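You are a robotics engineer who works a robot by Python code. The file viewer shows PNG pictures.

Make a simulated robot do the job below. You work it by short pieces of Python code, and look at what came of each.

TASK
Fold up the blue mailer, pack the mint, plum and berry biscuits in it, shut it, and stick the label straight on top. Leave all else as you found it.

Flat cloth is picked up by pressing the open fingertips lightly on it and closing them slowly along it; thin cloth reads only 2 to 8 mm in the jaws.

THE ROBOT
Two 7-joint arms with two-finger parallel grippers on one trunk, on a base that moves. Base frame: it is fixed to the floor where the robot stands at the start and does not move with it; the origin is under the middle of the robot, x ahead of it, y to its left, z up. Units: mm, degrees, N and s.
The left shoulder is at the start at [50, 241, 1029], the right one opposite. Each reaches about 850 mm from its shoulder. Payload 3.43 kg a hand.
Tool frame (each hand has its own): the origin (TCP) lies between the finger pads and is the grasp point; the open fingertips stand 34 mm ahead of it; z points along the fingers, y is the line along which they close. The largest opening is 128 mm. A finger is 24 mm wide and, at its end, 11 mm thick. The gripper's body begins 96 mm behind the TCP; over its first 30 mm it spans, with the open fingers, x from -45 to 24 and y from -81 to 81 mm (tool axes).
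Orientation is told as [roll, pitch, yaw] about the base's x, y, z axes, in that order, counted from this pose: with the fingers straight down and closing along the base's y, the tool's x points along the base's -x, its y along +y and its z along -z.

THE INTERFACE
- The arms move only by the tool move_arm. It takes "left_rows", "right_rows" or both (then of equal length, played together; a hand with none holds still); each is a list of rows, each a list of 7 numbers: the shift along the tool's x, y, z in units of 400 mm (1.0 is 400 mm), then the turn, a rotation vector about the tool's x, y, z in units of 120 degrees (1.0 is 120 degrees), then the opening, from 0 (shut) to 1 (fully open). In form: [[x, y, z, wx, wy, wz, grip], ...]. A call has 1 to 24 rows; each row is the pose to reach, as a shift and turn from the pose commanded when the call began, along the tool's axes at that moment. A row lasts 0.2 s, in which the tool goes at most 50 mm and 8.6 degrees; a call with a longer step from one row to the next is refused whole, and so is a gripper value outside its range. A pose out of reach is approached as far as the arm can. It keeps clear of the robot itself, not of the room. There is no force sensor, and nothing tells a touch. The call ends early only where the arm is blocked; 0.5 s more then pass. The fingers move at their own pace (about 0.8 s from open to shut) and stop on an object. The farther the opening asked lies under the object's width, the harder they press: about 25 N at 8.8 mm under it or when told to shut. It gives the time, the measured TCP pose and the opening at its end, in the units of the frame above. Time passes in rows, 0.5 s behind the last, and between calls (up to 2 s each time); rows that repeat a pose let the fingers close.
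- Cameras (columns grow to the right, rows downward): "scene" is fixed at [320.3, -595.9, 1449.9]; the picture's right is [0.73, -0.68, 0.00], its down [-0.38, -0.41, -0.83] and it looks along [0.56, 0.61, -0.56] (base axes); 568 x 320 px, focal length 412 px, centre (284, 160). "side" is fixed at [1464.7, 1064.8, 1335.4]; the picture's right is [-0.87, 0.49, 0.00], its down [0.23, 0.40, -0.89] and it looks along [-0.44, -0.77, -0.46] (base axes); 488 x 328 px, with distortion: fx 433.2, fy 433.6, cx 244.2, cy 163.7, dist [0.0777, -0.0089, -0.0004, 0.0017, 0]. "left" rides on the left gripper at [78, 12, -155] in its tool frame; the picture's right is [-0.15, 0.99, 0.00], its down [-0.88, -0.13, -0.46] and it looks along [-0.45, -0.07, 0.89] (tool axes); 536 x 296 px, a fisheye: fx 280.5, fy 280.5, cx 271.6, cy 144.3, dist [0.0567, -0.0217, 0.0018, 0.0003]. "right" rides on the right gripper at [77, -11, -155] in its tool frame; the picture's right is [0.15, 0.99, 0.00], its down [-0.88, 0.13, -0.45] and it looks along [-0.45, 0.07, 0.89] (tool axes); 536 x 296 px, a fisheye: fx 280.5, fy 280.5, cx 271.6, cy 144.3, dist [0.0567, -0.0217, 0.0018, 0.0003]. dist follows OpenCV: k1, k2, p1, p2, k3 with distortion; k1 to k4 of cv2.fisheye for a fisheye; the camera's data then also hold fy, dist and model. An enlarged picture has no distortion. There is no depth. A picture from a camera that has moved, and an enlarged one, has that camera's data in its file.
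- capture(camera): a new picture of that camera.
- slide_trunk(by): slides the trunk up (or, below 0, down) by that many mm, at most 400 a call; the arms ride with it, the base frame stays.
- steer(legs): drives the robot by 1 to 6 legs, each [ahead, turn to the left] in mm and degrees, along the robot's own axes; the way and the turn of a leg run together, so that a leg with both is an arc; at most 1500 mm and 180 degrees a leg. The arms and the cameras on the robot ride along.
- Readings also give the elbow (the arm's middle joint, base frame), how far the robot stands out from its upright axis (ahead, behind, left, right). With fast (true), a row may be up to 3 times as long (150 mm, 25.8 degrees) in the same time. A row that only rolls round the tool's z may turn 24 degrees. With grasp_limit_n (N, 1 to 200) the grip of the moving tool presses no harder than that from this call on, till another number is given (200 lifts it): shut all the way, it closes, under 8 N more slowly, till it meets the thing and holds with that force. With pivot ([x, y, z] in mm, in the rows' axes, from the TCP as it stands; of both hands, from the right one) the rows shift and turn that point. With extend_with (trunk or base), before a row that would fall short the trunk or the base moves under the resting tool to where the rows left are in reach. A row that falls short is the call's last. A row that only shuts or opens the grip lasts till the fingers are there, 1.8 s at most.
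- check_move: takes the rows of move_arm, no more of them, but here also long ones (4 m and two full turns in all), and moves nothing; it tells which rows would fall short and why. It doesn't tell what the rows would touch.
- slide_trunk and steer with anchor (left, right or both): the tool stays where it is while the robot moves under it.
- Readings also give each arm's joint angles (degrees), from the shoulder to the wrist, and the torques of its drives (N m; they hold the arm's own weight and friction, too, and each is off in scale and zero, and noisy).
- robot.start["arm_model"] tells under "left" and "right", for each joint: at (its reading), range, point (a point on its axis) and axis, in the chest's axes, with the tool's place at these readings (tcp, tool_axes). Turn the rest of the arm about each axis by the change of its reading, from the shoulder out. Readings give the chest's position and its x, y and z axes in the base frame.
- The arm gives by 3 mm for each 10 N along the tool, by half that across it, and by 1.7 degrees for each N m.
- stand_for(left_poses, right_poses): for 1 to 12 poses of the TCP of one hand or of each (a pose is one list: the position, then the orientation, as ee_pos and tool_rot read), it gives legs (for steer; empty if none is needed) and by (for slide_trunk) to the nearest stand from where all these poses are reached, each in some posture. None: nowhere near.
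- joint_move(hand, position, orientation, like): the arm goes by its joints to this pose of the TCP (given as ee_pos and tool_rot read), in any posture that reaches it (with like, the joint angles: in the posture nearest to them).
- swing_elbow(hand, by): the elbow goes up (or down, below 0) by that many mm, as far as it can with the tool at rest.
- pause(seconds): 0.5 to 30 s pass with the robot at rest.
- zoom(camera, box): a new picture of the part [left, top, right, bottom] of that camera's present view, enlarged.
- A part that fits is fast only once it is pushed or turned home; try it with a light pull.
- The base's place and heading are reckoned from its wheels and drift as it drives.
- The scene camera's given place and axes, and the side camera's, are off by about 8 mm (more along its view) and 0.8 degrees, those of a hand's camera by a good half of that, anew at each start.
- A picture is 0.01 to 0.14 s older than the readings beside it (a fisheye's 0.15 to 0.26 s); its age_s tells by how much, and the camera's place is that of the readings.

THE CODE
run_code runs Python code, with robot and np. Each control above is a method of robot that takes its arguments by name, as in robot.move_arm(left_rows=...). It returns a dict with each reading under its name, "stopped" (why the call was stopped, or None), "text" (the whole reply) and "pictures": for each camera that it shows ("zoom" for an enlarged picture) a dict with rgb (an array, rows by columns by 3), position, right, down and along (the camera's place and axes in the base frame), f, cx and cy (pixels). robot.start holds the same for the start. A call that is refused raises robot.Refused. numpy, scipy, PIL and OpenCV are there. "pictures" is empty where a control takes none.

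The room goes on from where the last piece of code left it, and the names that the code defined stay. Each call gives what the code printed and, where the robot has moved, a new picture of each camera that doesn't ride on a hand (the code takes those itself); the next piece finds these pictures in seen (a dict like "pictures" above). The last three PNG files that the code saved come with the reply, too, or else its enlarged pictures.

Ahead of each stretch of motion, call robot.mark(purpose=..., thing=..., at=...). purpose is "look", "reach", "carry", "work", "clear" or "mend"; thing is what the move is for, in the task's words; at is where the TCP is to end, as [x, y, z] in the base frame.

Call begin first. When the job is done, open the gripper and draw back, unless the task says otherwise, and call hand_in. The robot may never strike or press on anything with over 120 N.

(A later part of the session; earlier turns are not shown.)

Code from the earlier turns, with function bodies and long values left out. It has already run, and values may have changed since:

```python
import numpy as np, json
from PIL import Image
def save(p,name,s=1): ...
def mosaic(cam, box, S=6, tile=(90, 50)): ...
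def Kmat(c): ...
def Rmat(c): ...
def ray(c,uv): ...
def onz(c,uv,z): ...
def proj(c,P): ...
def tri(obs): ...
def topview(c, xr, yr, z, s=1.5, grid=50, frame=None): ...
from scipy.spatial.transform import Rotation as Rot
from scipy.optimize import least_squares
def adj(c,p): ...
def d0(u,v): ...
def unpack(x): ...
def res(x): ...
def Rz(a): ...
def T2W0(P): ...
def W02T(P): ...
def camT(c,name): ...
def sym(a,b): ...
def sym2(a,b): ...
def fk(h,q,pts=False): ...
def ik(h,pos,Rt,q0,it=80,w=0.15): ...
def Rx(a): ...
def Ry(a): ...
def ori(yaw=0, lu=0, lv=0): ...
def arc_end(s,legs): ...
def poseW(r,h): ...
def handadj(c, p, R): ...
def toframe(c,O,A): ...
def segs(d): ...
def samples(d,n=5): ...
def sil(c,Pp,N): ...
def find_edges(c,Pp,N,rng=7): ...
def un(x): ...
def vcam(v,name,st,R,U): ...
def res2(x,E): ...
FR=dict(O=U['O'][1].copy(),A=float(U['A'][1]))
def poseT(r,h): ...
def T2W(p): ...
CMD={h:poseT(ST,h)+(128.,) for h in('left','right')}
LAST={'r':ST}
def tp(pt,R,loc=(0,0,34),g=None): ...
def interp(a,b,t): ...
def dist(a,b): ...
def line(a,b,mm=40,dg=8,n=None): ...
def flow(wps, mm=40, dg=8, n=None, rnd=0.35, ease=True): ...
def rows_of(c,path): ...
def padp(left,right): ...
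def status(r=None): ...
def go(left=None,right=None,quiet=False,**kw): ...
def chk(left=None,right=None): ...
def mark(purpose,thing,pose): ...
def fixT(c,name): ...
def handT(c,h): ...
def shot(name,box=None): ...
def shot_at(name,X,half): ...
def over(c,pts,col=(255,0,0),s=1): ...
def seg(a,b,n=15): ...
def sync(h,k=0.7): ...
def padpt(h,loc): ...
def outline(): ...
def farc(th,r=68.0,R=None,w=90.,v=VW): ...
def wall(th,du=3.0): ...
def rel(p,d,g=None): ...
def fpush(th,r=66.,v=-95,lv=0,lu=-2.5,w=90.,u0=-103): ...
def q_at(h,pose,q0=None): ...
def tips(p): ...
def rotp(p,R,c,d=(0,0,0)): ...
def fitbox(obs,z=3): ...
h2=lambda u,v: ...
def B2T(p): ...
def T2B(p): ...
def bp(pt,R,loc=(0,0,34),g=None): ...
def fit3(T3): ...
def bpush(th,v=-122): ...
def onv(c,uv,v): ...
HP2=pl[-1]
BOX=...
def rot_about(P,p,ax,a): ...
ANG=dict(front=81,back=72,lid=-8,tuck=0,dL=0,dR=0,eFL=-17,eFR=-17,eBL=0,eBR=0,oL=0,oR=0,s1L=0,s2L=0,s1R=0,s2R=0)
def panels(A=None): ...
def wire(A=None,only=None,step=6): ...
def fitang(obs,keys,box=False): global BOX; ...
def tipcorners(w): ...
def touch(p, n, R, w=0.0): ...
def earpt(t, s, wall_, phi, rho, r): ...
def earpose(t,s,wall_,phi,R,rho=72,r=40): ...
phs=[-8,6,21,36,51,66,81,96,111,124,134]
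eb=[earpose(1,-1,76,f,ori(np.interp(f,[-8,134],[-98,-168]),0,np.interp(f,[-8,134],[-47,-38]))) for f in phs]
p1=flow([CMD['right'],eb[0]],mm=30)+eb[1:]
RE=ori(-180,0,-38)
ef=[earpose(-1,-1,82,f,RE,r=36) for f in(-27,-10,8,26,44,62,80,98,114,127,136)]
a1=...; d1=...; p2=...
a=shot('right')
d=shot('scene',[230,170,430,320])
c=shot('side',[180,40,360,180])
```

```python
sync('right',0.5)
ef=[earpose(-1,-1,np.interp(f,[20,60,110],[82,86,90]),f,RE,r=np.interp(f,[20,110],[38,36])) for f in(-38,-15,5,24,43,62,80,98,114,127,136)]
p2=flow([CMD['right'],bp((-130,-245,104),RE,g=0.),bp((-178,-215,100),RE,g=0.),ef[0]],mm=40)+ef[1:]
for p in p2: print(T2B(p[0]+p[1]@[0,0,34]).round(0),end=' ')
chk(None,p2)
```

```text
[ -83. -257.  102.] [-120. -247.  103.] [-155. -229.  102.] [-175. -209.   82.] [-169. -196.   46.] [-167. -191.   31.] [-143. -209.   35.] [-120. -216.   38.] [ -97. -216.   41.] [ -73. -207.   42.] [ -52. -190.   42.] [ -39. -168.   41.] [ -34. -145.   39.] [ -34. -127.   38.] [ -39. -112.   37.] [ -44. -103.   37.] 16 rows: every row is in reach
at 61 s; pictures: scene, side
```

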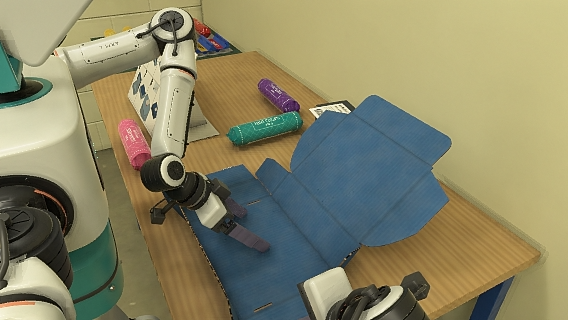

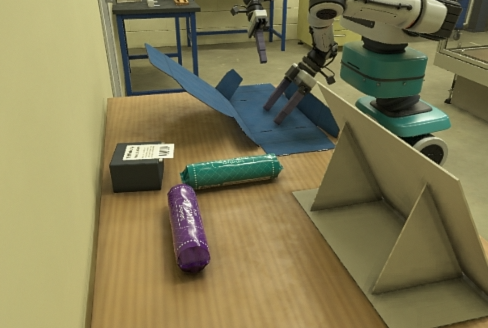

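```python
mark('work','blue mailer, right front ear',ef[-1])
if go(None,p2):
    a1=shot('right')
    bk=[earpose(-1,-1,w_,f,RE,r=36) for f,w_ in((120,89),(100,87),(80,85),(60,84),(42,84))]
    mark('clear','blue mailer, right front ear',bk[-1])
    go(None,bk)
a=shot('right');d=shot('scene',[200,170,430,320]);c=shot('side',[180,40,360,180])
ANG.update(back=47,lid=-14,eBR=68,eFR=68)
Image.fromarray(np.vstack([over(a1,wire(dict(eFR=134,front=85),['eFR','front']),s=2),over(a,wire(None,['eFR','front','floor']),s=2)])).save('h.png')
Image.fromarray(over(d,wire(),s=2)).save('c.png');Image.fromarray(over(c,wire(),s=2.2)).save('s.png')
```

```text
left tcp [-63.6  14.1  36.6] dev [-2.8 -1.5 13.4] rot [ 0.5 -1.6 -1. ] w 111.0 q [104, 0, -123, 123, -130, 80, -46] tq [1.24, 2.86, -2.11, -1.27, 2.16, -2.1, 0.26]
right tcp [-100.9 -156.2   66.3] dev [-2.5  0.3  2. ] rot [-0.   0.2  0.2] w 0.0 q [84, 72, -99, 122, -69, 52, 37] tq [7.2, 0.63, 6.3, 1.3, 0.57, -0.44, -0.01]
chest [-458.7   12.1  330.9] t 65.0
left tcp [-63.6  14.1  36.6] dev [-2.8 -1.5 13.4] rot [ 0.5 -1.6 -1. ] w 111.0 q [104, 0, -123, 123, -130, 80, -46] tq [0.96, 3.26, -2.25, -1.21, 2.19, -2.13, 0.27]
right tcp [-129.5 -262.6   70.5] dev [-2.4 -0.6  2.7] rot [-0.1  0.2  0.3] w 0.0 q [81, 89, -96, 119, -60, 62, 16] tq [5.98, 1.38, 6.85, 1.02, 0.69, -0.19, 0.09]
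chest [-458.7   12.1  330.9] t 67.0
at 67 s; pictures: scene, side, h.png, c.png, s.png
```

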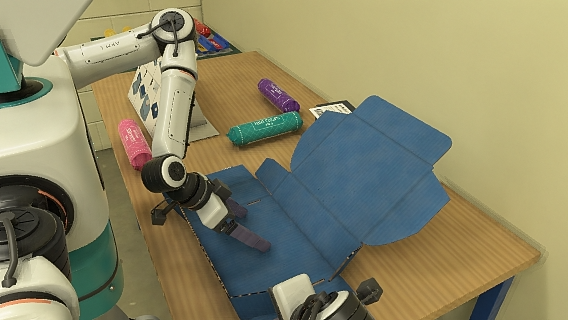

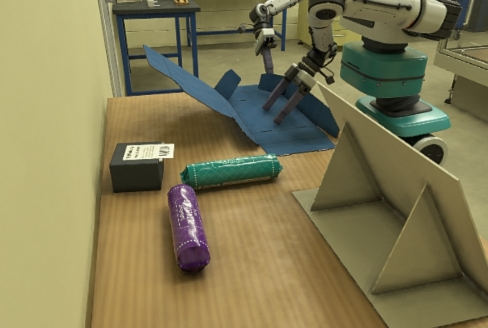

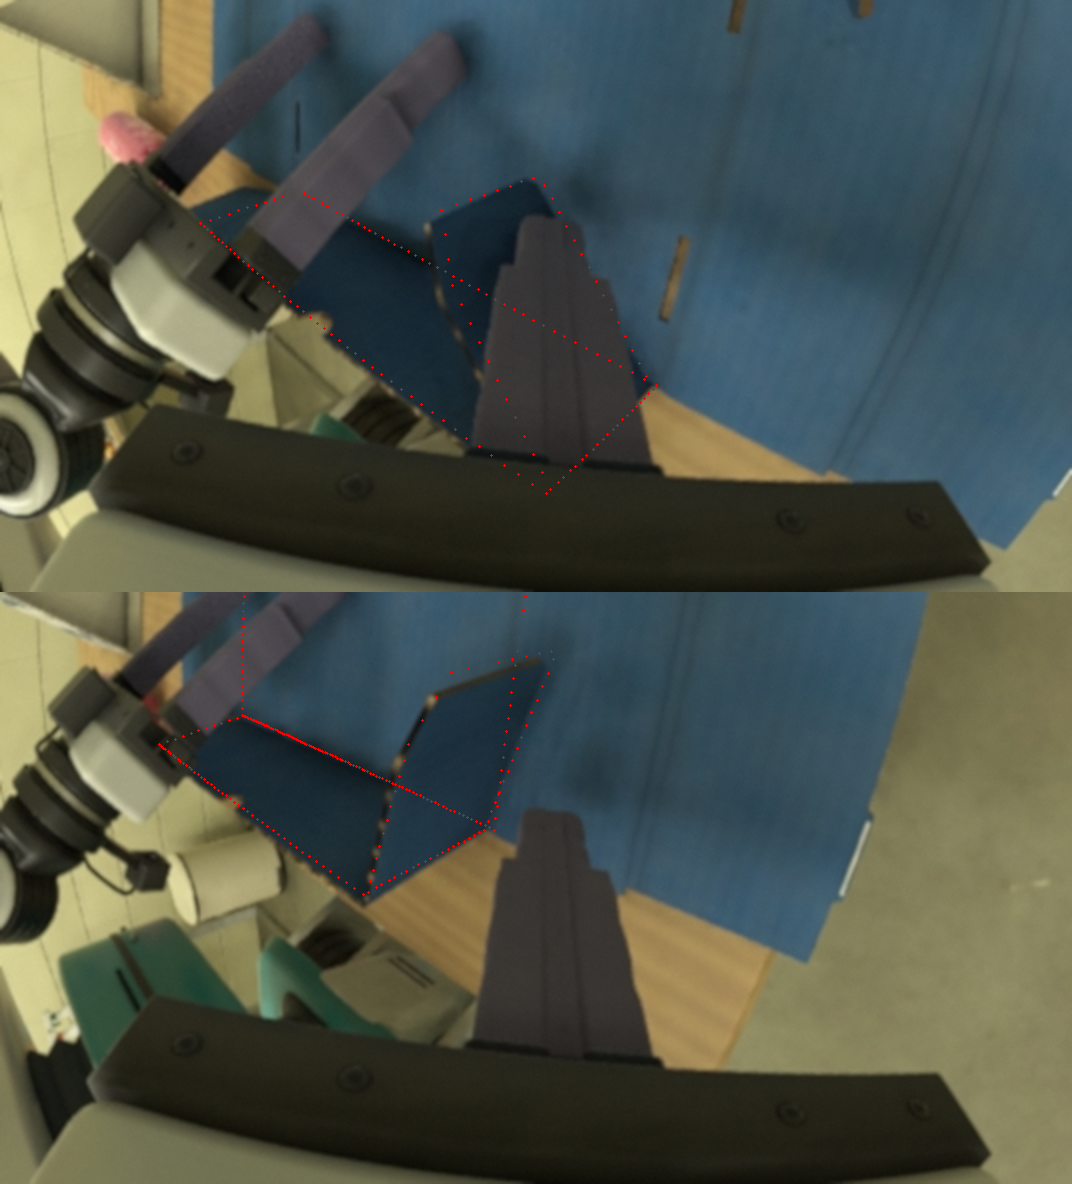

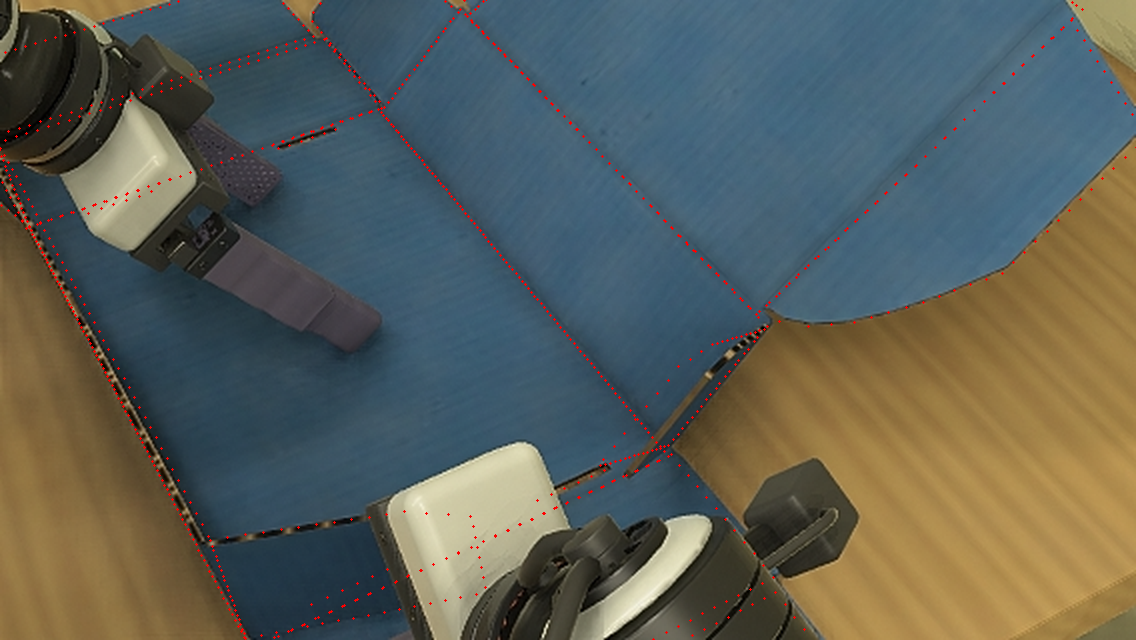

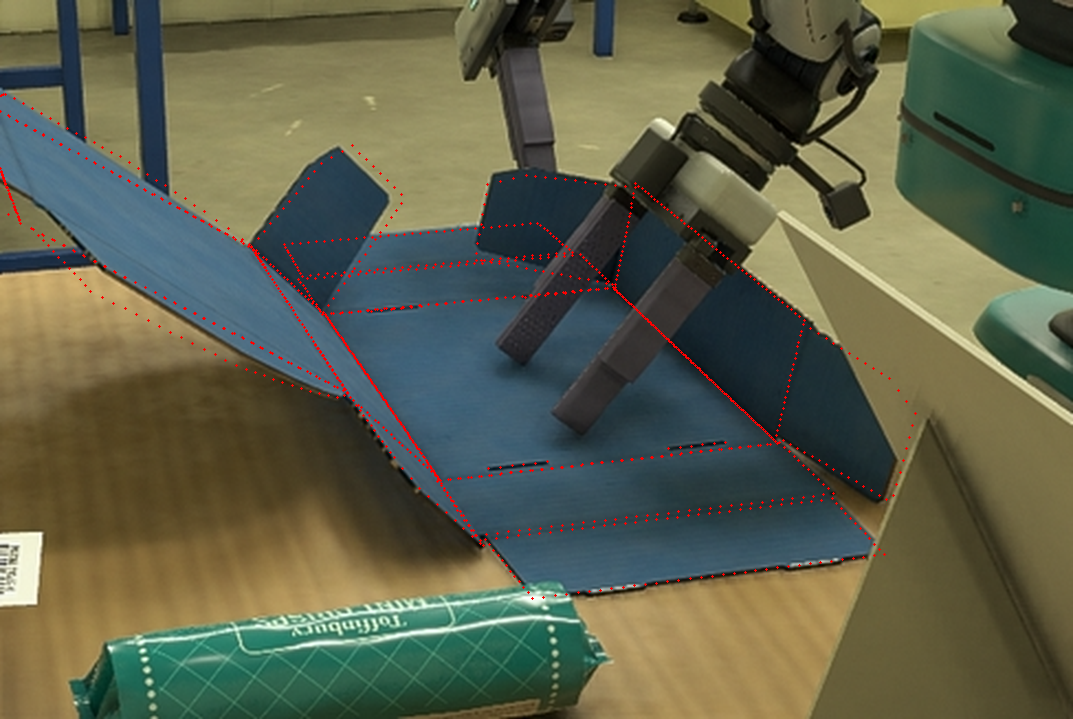

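```python
h22=lambda u,v:(u/2.2,v/2.2)
fitang([(d,h2(709,376),'eBR',3),(d,h2(626,474),'eBR',2),(c,h22(341,148),'eBR',3),(c,h22(388,200),'eBR',2),(d,h2(765,309),'lid',0),(d,h2(465,13),'lid',3),(d,h2(1006,266),'dR',5),(c,h22(491,174),'eFR',3),(c,h22(476,245),'eFR',2),(a,h2(433,695-592),'eFR',3),(a,h2(539,661-592),'eFR',2),(d,h2(207,545),'front',1),
 (d,h2(609,466),'slot1R',1),(d,h2(335,129),'slot1L',1),(d,h2(279,147),'slot1L',0),(c,h22(489,468),'slot1L',1),(c,h22(724,443),'slot-1L',1)],['back','lid','eBR','eFR','front'],box=True)
def earframe(t,s,wall_,phi):
    th=np.radians(wall_);up=np.array([t*np.cos(th),0,np.sin(th)]);nin=np.array([-t*np.sin(th),0,np.cos(th)]);out=np.array([0,s,0.])
    f=np.radians(phi);return np.array([t*105.9,s*143.3,1.5]),up,out*np.cos(f)+nin*np.sin(f),out*np.sin(f)-nin*np.cos(f)
def earpinch(wall_,phi,back=0.,w=0.,al=28,rho=62,r=30):
    o,up,dr,n=earframe(1,-1,wall_,phi);a_=np.radians(al)
    z=-(up*np.cos(a_)+dr*np.sin(a_));y=n;R=np.column_stack([np.cross(y,z),y,z])
    return bp(o+up*r+dr*rho-z*back,R,(0,0,34),w)
EP=earpinch(ANG['back'],ANG['eBR']+5,w=50.);print(EP[1].round(2),T2B(EP[0]))
print(q_at('right',EP),q_at('right',earpinch(ANG['back'],ANG['eBR']+5,back=60)),q_at('right',earpinch(90,90)))
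PRE=earpinch(ANG['back'],ANG['eBR']+5,back=62,w=50.)
pr=flow([CMD['right'],bp((-60,-240,110),ori(-190,0,-32),g=20.),PRE,EP],mm=36)
for p in pr: print([T2B(p[0]+p[1]@[0,s_*(p[2]/2+5),34]).round(0).tolist() for s_ in(-1,1)])
chk(None,pr+[earpinch(w_,f) for w_,f in((60,70),(75,80),(90,90))])
```

```text
{'back': 47.0, 'lid': -14.5, 'eBR': 62.0, 'eFR': 66.4, 'front': 74.8} [-53.8 -31.5   1.2] [-2.6  1.7  1.2 -0.8 -0.5 -0.   0.3 -2.5 -3.2  0.2  0.7  0.6 -0.8  0.4
  2.6 -1.7  0.1 -3.4  0.9 -1.2  0.3 -5.3 -4.5  0.1 -0.  -0.4  0.3 -0.6
 -0.4  0.3 -0.5  0.9  0.4 -0.4]
[[ 0.91  0.31 -0.29]
 [ 0.36 -0.91  0.18]
 [-0.21 -0.27 -0.94]] [  94.26931928 -173.73841383   94.33714466]
(array([  94.,   36., -100.,   70.,  -66.,   92.,   13.]), np.float64(0.0), 23) (array([ 101.,   33., -103.,   63.,  -61.,   98.,    9.]), np.float64(0.0), 17) (array([  82.,   53.,  -95.,  131., -129.,   80.,   82.]), np.float64(0.0), 13)
[[-73.0, -210.0, 63.0], [-74.0, -222.0, 54.0]]
[[-64.0, -220.0, 94.0], [-67.0, -239.0, 81.0]]
[[-41.0, -217.0, 115.0], [-45.0, -244.0, 98.0]]
[[-13.0, -205.0, 121.0], [-15.0, -239.0, 104.0]]
[[14.0, -191.0, 123.0], [15.0, -231.0, 106.0]]
[[40.0, -177.0, 125.0], [46.0, -223.0, 108.0]]
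[[66.0, -164.0, 125.0], [77.0, -215.0, 108.0]]
[[88.0, -149.0, 114.0], [105.0, -204.0, 98.0]]
[[80.0, -142.0, 83.0], [97.0, -198.0, 67.0]]
[[76.0, -140.0, 70.0], [93.0, -195.0, 54.0]]
13 rows: every row is in reach
at 67 s; pictures: scene, side
```

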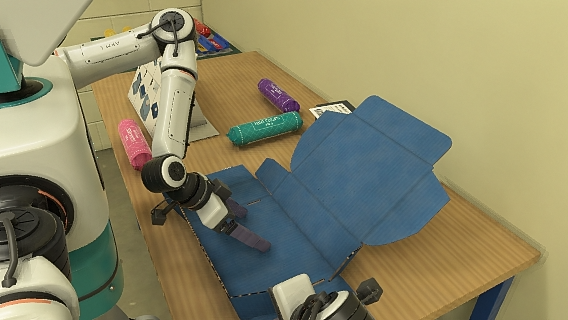

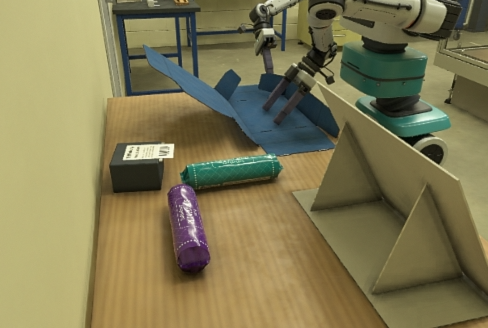

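```python
ANG['front']=78
mark('reach','blue mailer, right back ear',EP)
if go(None,pr,quiet=True):
    a0=shot('right')
    go(None,[rel(EP,(0,0,0),0.)])
    a1=shot('right')
Image.fromarray(np.vstack([over(a0,wire(None,['eBR','back']),s=2),over(a1,wire(None,['eBR','back']),s=2)])).save('h.png')
```

```text
left tcp [-63.6  14.1  36.6] dev [-2.8 -1.5 13.4] rot [ 0.5 -1.6 -1. ] w 111.0 q [104, 0, -123, 123, -130, 79, -46] tq [0.25, 2.85, -2.59, -0.31, 2.11, -2.21, 0.3]
right tcp [  43.3 -204.3   96.3] dev [-0.8 -1.1  2. ] rot [0.1 0.3 0. ] w 2.5 q [92, 36, -96, 70, -68, 94, 14] tq [14.45, -1.06, 7.13, 0.09, 0.73, -0.08, -0.02]
chest [-458.9   10.4  331.1] t 70.4
at 70 s; pictures: scene, side, h.png
```

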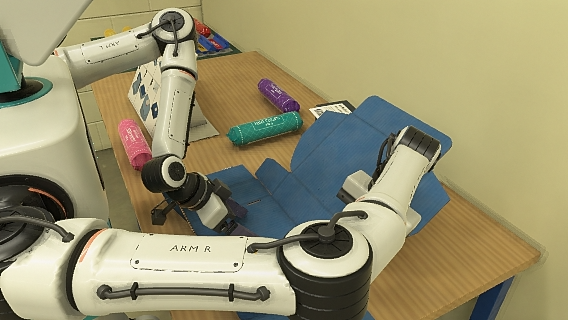

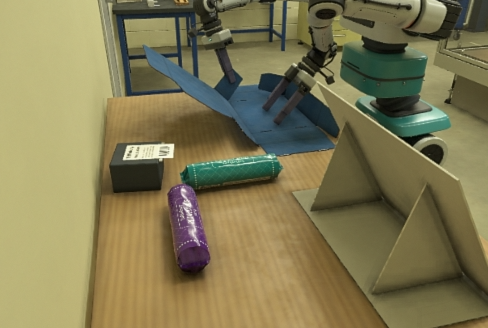

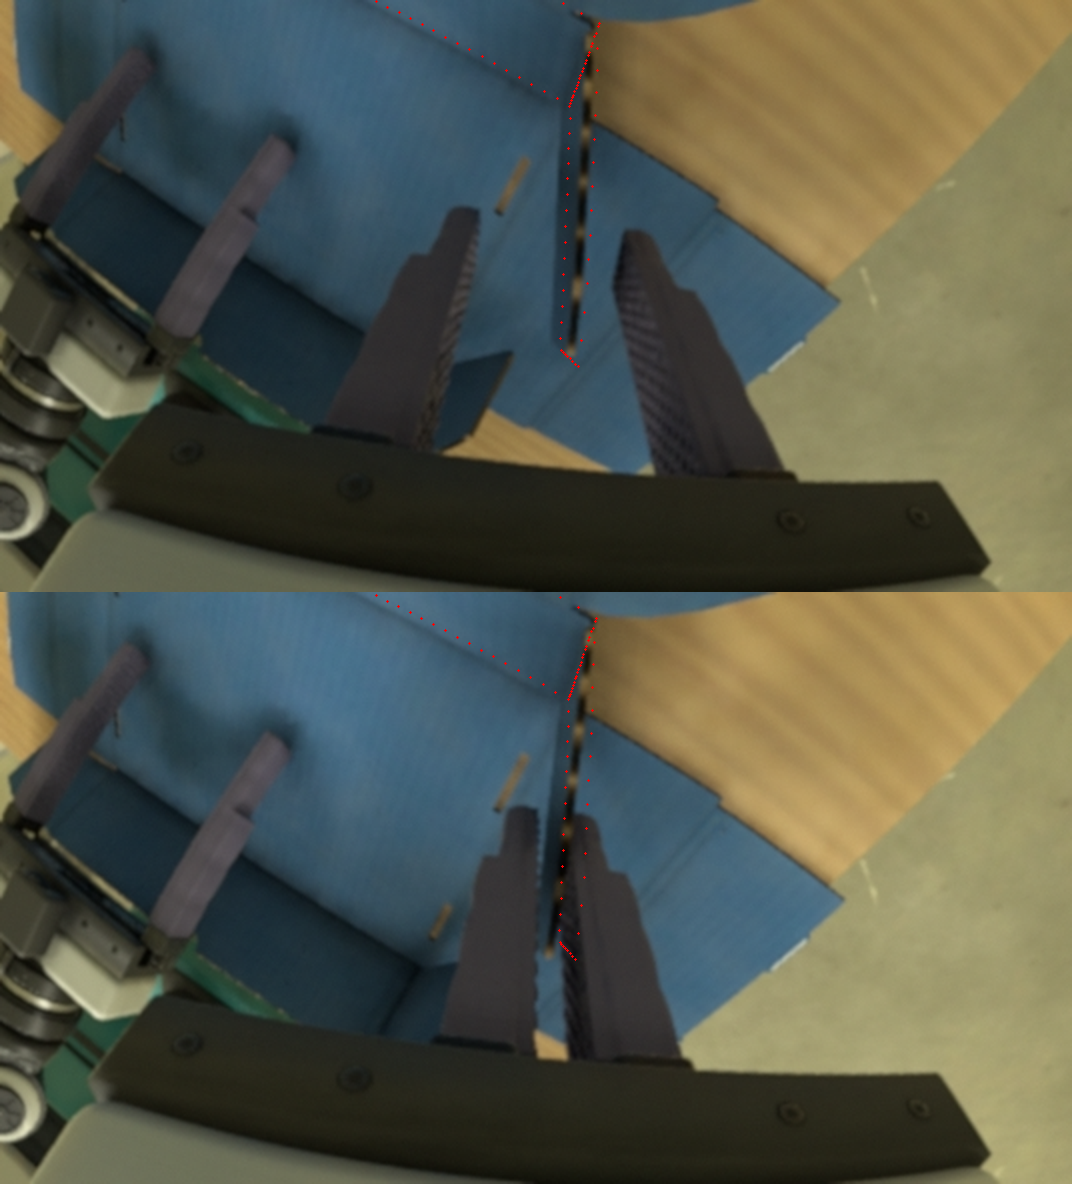

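```python
ph0=ANG['eBR']+5;w0=ANG['back']
pr=[earpinch(w0+(90-w0)*t,ph0+(90-ph0)*min(1,t*1.15)) for t in(0.08,0.22,0.37,0.52,0.67,0.81,0.93,1.0)]
print([round(dist(a_,b_)[1],1) for a_,b_ in zip([CMD['right']]+pr,pr)])
mark('work','blue mailer, back wall',pr[-1])
go(None,pr);EH=pr[-1]
ANG.update(back=90,eBR=90,lid=-10)
a=shot('right');c=shot('side',[160,20,360,180]);b=shot('left')
Image.fromarray(np.vstack([over(a,wire(None,['eBR','back','floor','slot']),s=2),over(b,wire(),s=2)])).save('h.png');Image.fromarray(over(c,wire(),s=2.2)).save('s.png')
```

```text
[np.float64(4.0), np.float64(7.1), np.float64(7.6), np.float64(7.6), np.float64(7.6), np.float64(7.1), np.float64(5.4), np.float64(3.0)]
left tcp [-63.1  13.9  36.6] dev [-2.3 -1.7 13.4] rot [ 0.6 -1.8 -0.8] w 111.0 q [103, 0, -124, 122, -130, 79, -45] tq [0.92, 2.63, -2.65, -0.57, 2.17, -2.21, 0.23]
right tcp [ -23.9 -174.6   65.4] dev [-1.1 -0.4  3.9] rot [-0.2 -0.1  0.1] w 2.4 q [92, 52, -107, 131, -128, 74, 86] tq [9.0, -1.82, 6.15, 1.26, -0.4, -0.55, -0.03]
chest [-459.1   10.7  335. ] t 72.5
at 72 s; pictures: scene, side, h.png, s.png
```

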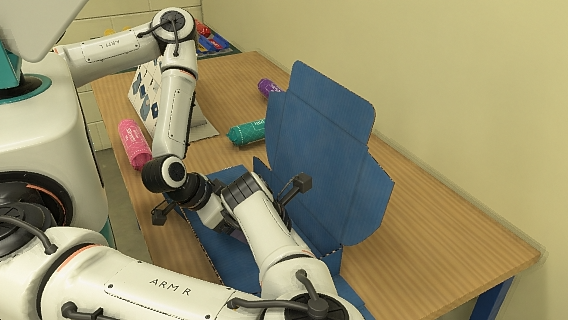

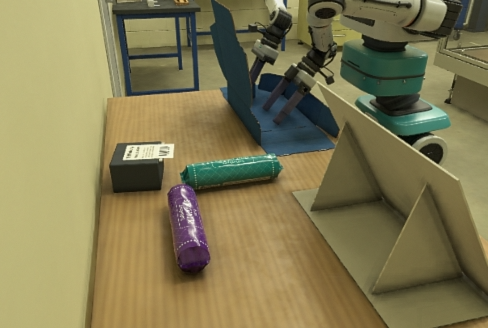

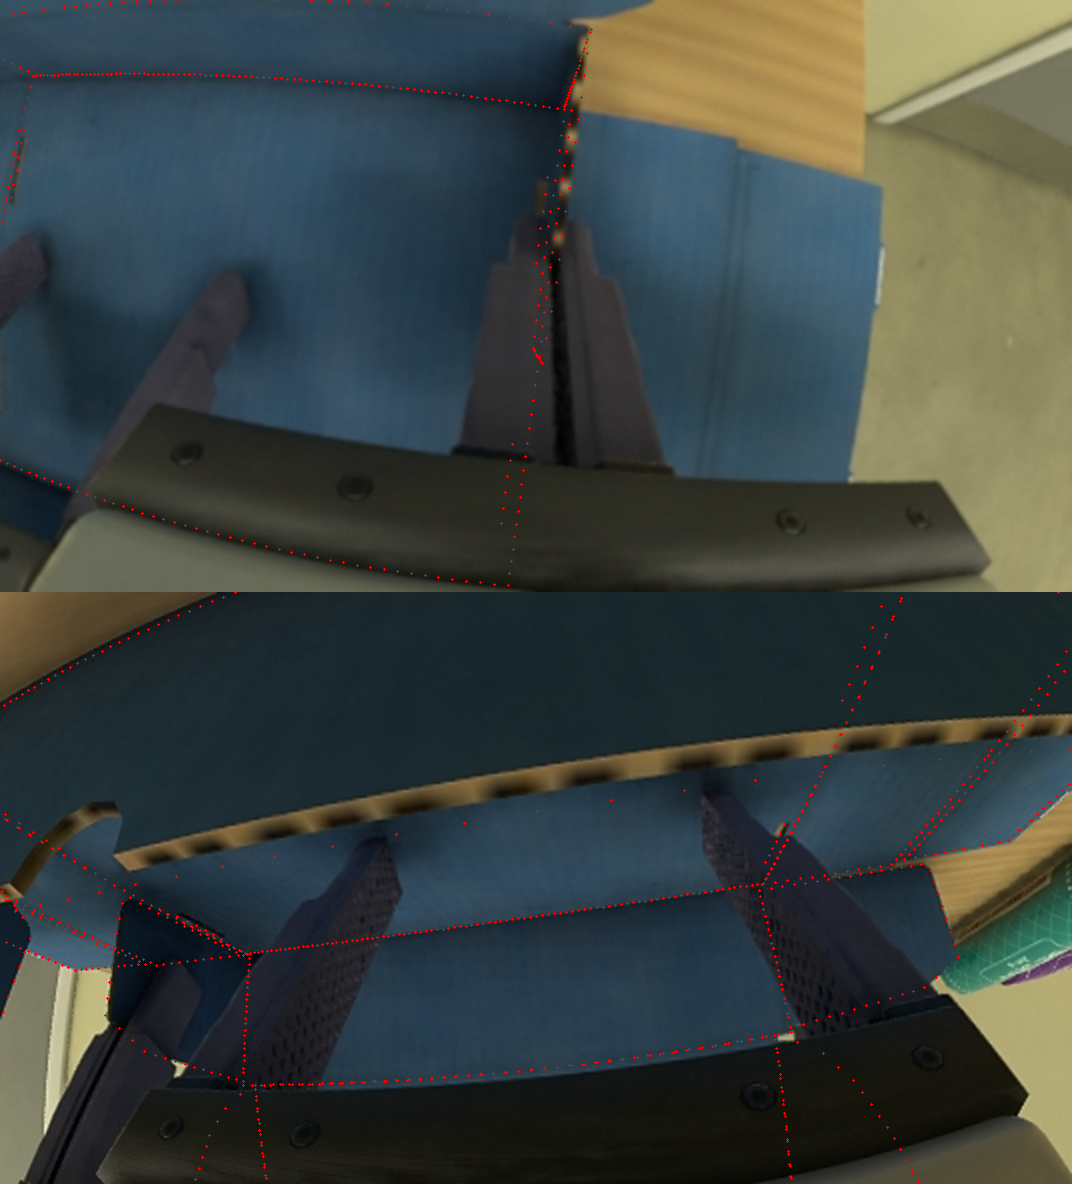

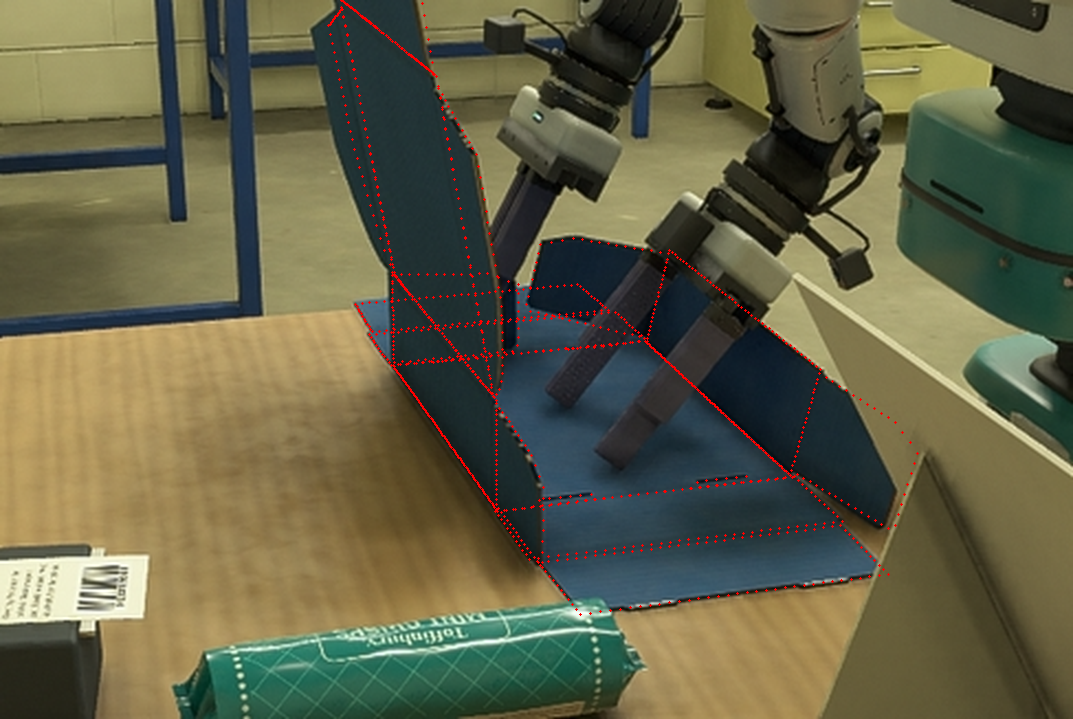

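```python
EH2=rel(EH,(0,-50,-4))
L0=rel(HP2,(0,0,22))
RL=ori(98,0,42)
WL=tp((20,150,135),RL,(0,0,34),0.)
pl=[rel(HP2,(0,0,10))]+flow([rel(HP2,(0,0,10)),rel(HP2,(-5,15,95),90.),tp((-25,75,135),ori(45,-12,18),(0,0,34),40.),WL],mm=40)
n=len(pl)
pr=[EH,rel(EH,(0,0,-4)),rel(EH,(0,-2,-4))]+flow([rel(EH,(0,-2,-4)),EH2],mm=10)
print(n,len(pr));chk(pl,pr)
for p in pl: print(tips(p))
```

```text
19 9
19 rows: every row is in reach
[[-30.0, -44.0, 14.0], [-31.0, 76.0, 13.0]]
[[-31.0, -37.0, 37.0], [-33.0, 77.0, 36.0]]
[[-33.0, -26.0, 76.0], [-35.0, 80.0, 75.0]]
[[-28.0, -9.0, 102.0], [-37.0, 85.0, 94.0]]
[[-22.0, 5.0, 114.0], [-37.0, 89.0, 100.0]]
[[-16.0, 17.0, 121.0], [-38.0, 91.0, 103.0]]
[[-11.0, 29.0, 127.0], [-37.0, 94.0, 107.0]]
[[-7.0, 41.0, 132.0], [-37.0, 96.0, 112.0]]
[[-3.0, 53.0, 136.0], [-35.0, 99.0, 116.0]]
[[1.0, 66.0, 138.0], [-33.0, 102.0, 119.0]]
[[4.0, 78.0, 138.0], [-30.0, 107.0, 122.0]]
[[7.0, 90.0, 137.0], [-26.0, 112.0, 124.0]]
[[10.0, 103.0, 135.0], [-21.0, 118.0, 125.0]]
[[13.0, 115.0, 132.0], [-16.0, 125.0, 125.0]]
[[16.0, 126.0, 130.0], [-10.0, 132.0, 126.0]]
[[18.0, 137.0, 128.0], [-4.0, 139.0, 126.0]]
[[20.0, 146.0, 127.0], [3.0, 147.0, 127.0]]
[[22.0, 156.0, 127.0], [10.0, 155.0, 127.0]]
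[[23.0, 159.0, 127.0], [13.0, 158.0, 128.0]]
at 72 s; pictures: scene, side
```

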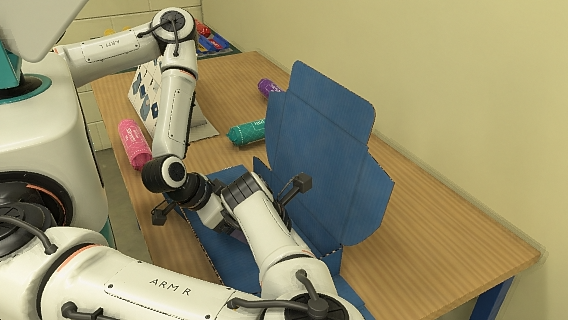

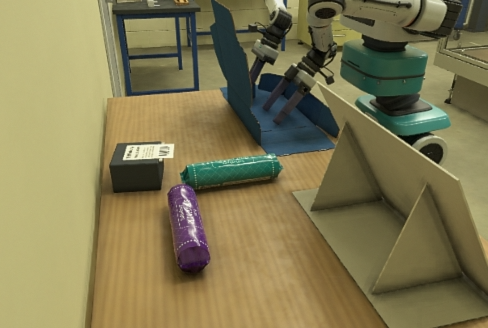

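```python
mark('reach','blue mailer, left back ear',WL)
go(pl,pr)
print('elbows',[((np.array(LAST['r'][h+'_elbow'])-FR['O'])@Rz(FR['A'])).round(0) for h in('left','right')])
BOX=BOX+[0,-48,0]
a=shot('right');c=shot('side',[160,20,360,180]);b=shot('left');d=shot('scene',[170,130,430,320])
Image.fromarray(np.vstack([over(a,wire(None,['eBR','back','floor','slot']),s=2),over(b,wire(),s=2)])).save('h.png');Image.fromarray(over(c,wire(),s=2)).save('s.png');Image.fromarray(over(d,wire(),s=2)).save('c.png')
```

```text
left tcp [ 19.  171.6 156.5] dev [-1.  -1.2 -3.7] rot [ 0.3 -0.4  0.1] w 0.0 q [95, 58, -97, 98, -53, 62, -52] tq [9.87, 2.55, 5.4, 1.48, 0.5, -0.08, -0.12]
right tcp [ -22.8 -222.4   63.5] dev [-0.   1.8  6. ] rot [ 0.3 -0.7  0.8] w 2.4 q [92, 63, -108, 133, -128, 69, 77] tq [5.37, 0.21, 3.04, -0.39, 0.56, 0.66, 0.15]
chest [-456.6   11.9  335.3] t 76.6
elbows [array([-226.,  510.,  348.]), array([-250., -495.,  334.])]
at 77 s; pictures: scene, side, h.png, s.png, c.png
```

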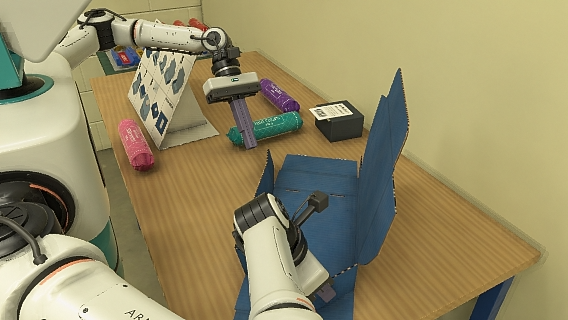

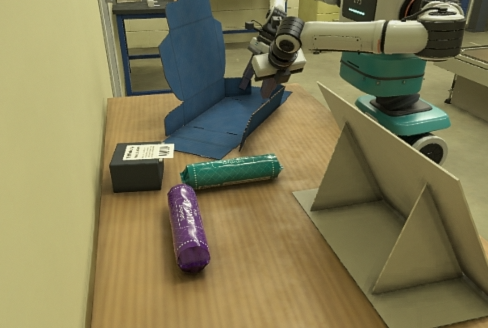

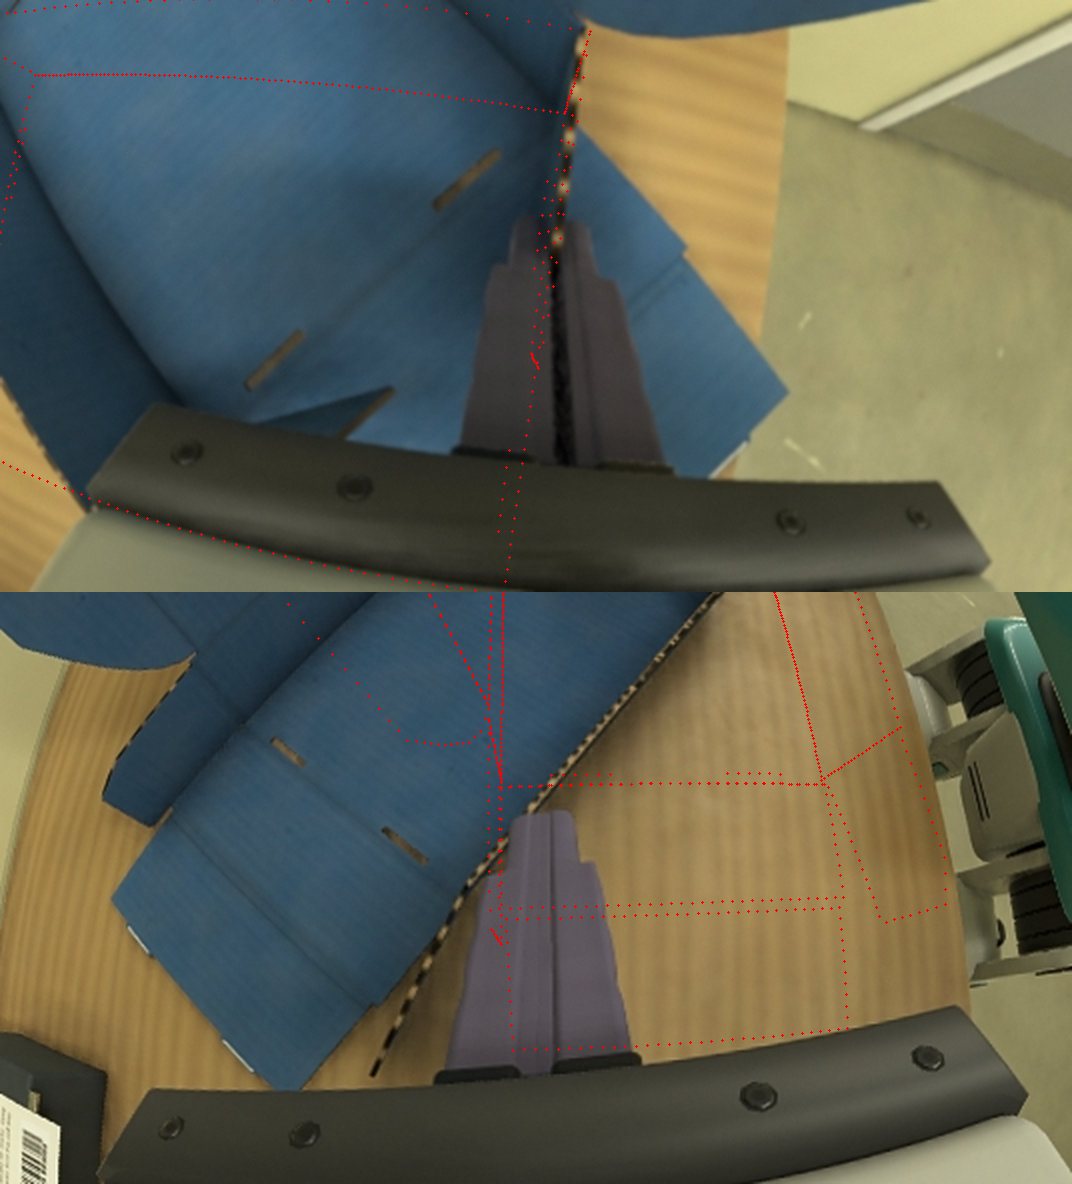

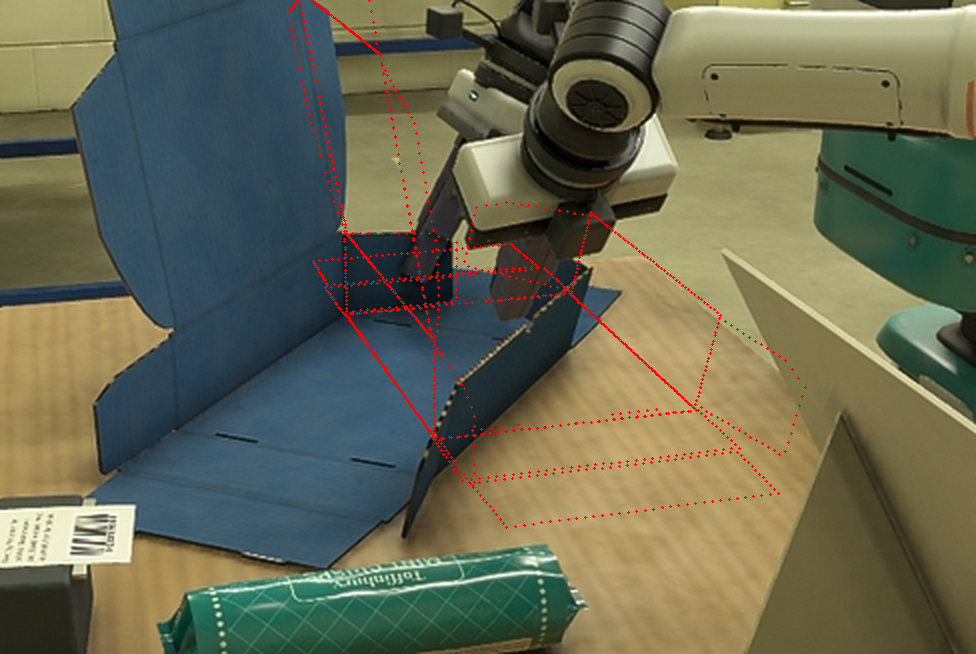

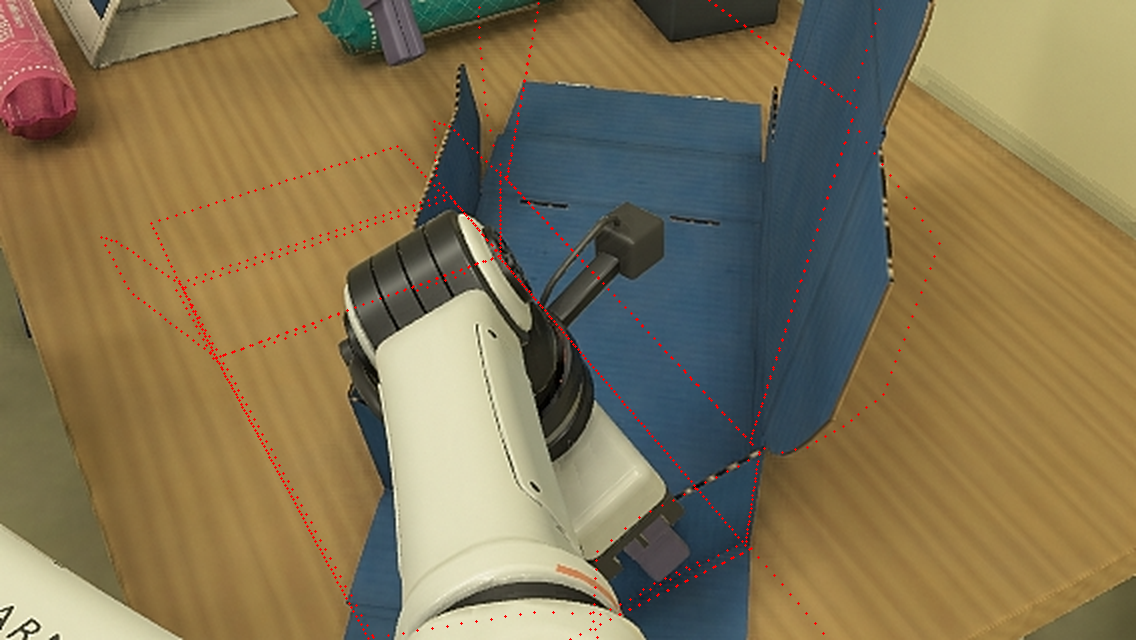

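```python
BOX=fitbox([(d,h2(521,201),(-74.7,140.2)),(d,h2(567,206),(-38.2,140.2)),(d,h2(671,218),(38.2,140.2)),(d,h2(719,224),(74.7,140.2)),(a,h2(499,150),(74.7,-140.2)),(a,h2(434,208),(38.2,-140.2)),(a,h2(301,332),(-38.2,-140.2)),(a,h2(246,388),(-74.7,-140.2)),(b,h2(272,740-592),(74.7,140.2)),(b,h2(305,765-592),(38.2,140.2)),(b,h2(383,830-592),(-38.2,140.2)),(b,h2(428,863-592),(-74.7,140.2))])
fitang([(c,h2(170,330),'lid',3),(c,h2(74,106),'dL',6),(c,h2(345,231),'lid',0),(d,h2(765,448),'lid',0),(c,h2(452,242),'eBR',3),(c,h2(451,300),'eBR',2),(c,h2(458,382),'front',2),(b,h2(468,885-592),'front',2),(b,h2(374,1076-592),'eFL',3),(b,h2(104,798-592),'eBL',3)],['back','lid','eBR','front','eFL','eBL'])
print('ear tip',B2T(panels()['eBR'][1]),'hinge',B2T(panels()['eBR'][0]))
Image.fromarray(over(c,wire(),s=2)).save('s.png')
```

```text
box [ 63.78 -38.63 -38.46] res [-0.6  0.6  0.3 -0.6 -1.1  0.6 -0.1  0.5  1.2  1.1  1.4  1.5  1.6  1.4
  1.7  1.9 -2.1 -2.9 -1.3 -1.5 -1.2 -1.9  0.2 -0.8]
{'back': 88.0, 'lid': -5.1, 'eBR': 50.1, 'front': 76.5, 'eFL': -12.6, 'eBL': 1.4} [ 63.8 -38.6 -38.5] [ 2.6  2.5  0.   3.5 -7.3  3.3 -0.4 -8.3  0.9 -0.9  2.9 -3.5 -1.7  3.1
  0.4  0.1 -0.   0.1  1.  -0.6]
ear tip [ -39.96441887 -219.30269912    7.55997871] hinge [  57.66664111 -216.77698827    4.89785315]
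at 77 s; pictures: s.png
```

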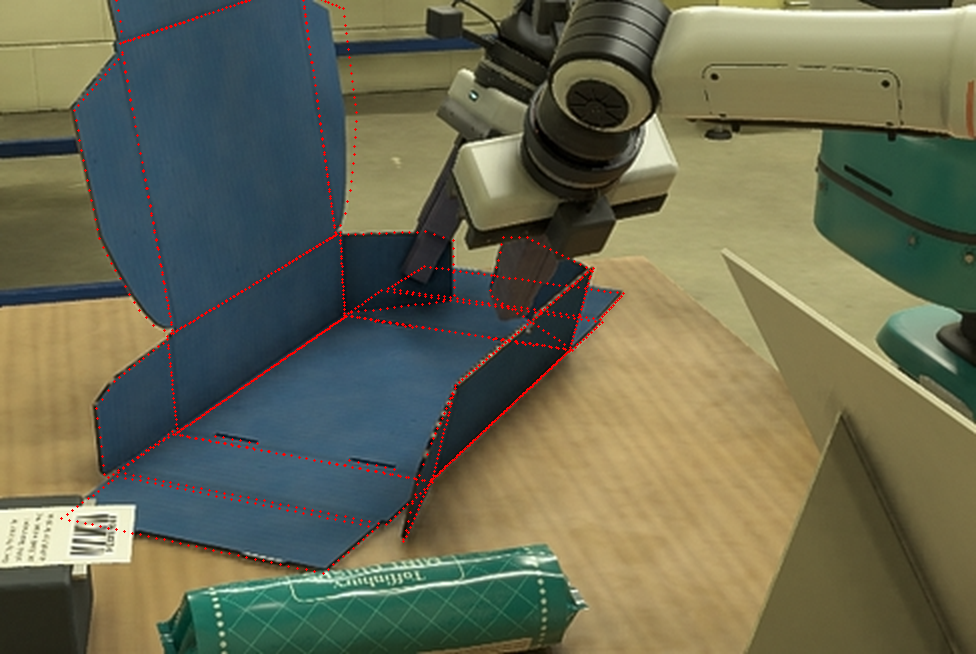

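```python
ax=Rz(BOX[2])@[0,-1,0];hp=B2T((105.9,-143.3,1.5))
Rt=Rot.from_rotvec(ax*np.radians(6)).as_matrix()
EH3=rotp(EH2,Rt,hp+[0,0,-6],(0,0,-1))
def boxmove(pose,b0,b1,t):
    piv=np.array([-40,-219,0.]);pb=(piv-[b0[0],b0[1],0])@Rz(b0[2]);p1=Rz(b1[2])@pb+[b1[0],b1[1],0]
    return rotp(pose,Rz((b1[2]-b0[2])*t),piv,(p1-piv)*t)
B1=np.array([-50,-78,0.])
pr=line(EH2,EH3,n=2)+[boxmove(EH3,BOX,B1,t) for t in(0.03,0.11,0.22,0.35,0.5,0.65,0.78,0.89,0.97,1)]
chk(None,pr)
mark('mend','blue mailer',pr[-1])
go(None,pr);EH4=pr[-1]
BOX=B1.copy();ANG.update(back=91)
a=shot('right');c=shot('side',[160,20,360,180]);b=shot('left');d=shot('scene',[170,130,430,320])
Image.fromarray(np.vstack([over(a,wire(None,['eBR','back','floor','slot']),s=2),over(b,wire(),s=2)])).save('h.png');Image.fromarray(over(c,wire(),s=2)).save('s.png');Image.fromarray(over(d,wire(),s=2)).save('c.png')
```

```text
12 rows: every row is in reach
left tcp [ 18.4 171.3 158.4] dev [-1.6 -1.4 -1.8] rot [ 0.4 -0.6  0.2] w 0.0 q [95, 58, -97, 98, -53, 62, -52] tq [9.22, 1.66, 5.16, 0.47, 0.7, -0.07, -0.1]
right tcp [  -6.7 -272.6   60.1] dev [ 1.9  4.6 10. ] rot [ 1.   0.2 -0.2] w 3.3 q [96, 80, -113, 123, -106, 42, 8] tq [1.05, 0.79, 0.75, -2.2, -0.98, 1.68, -0.61]
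chest [-458.1   12.5  335.3] t 79.4
at 79 s; pictures: scene, side, h.png, s.png, c.png
```

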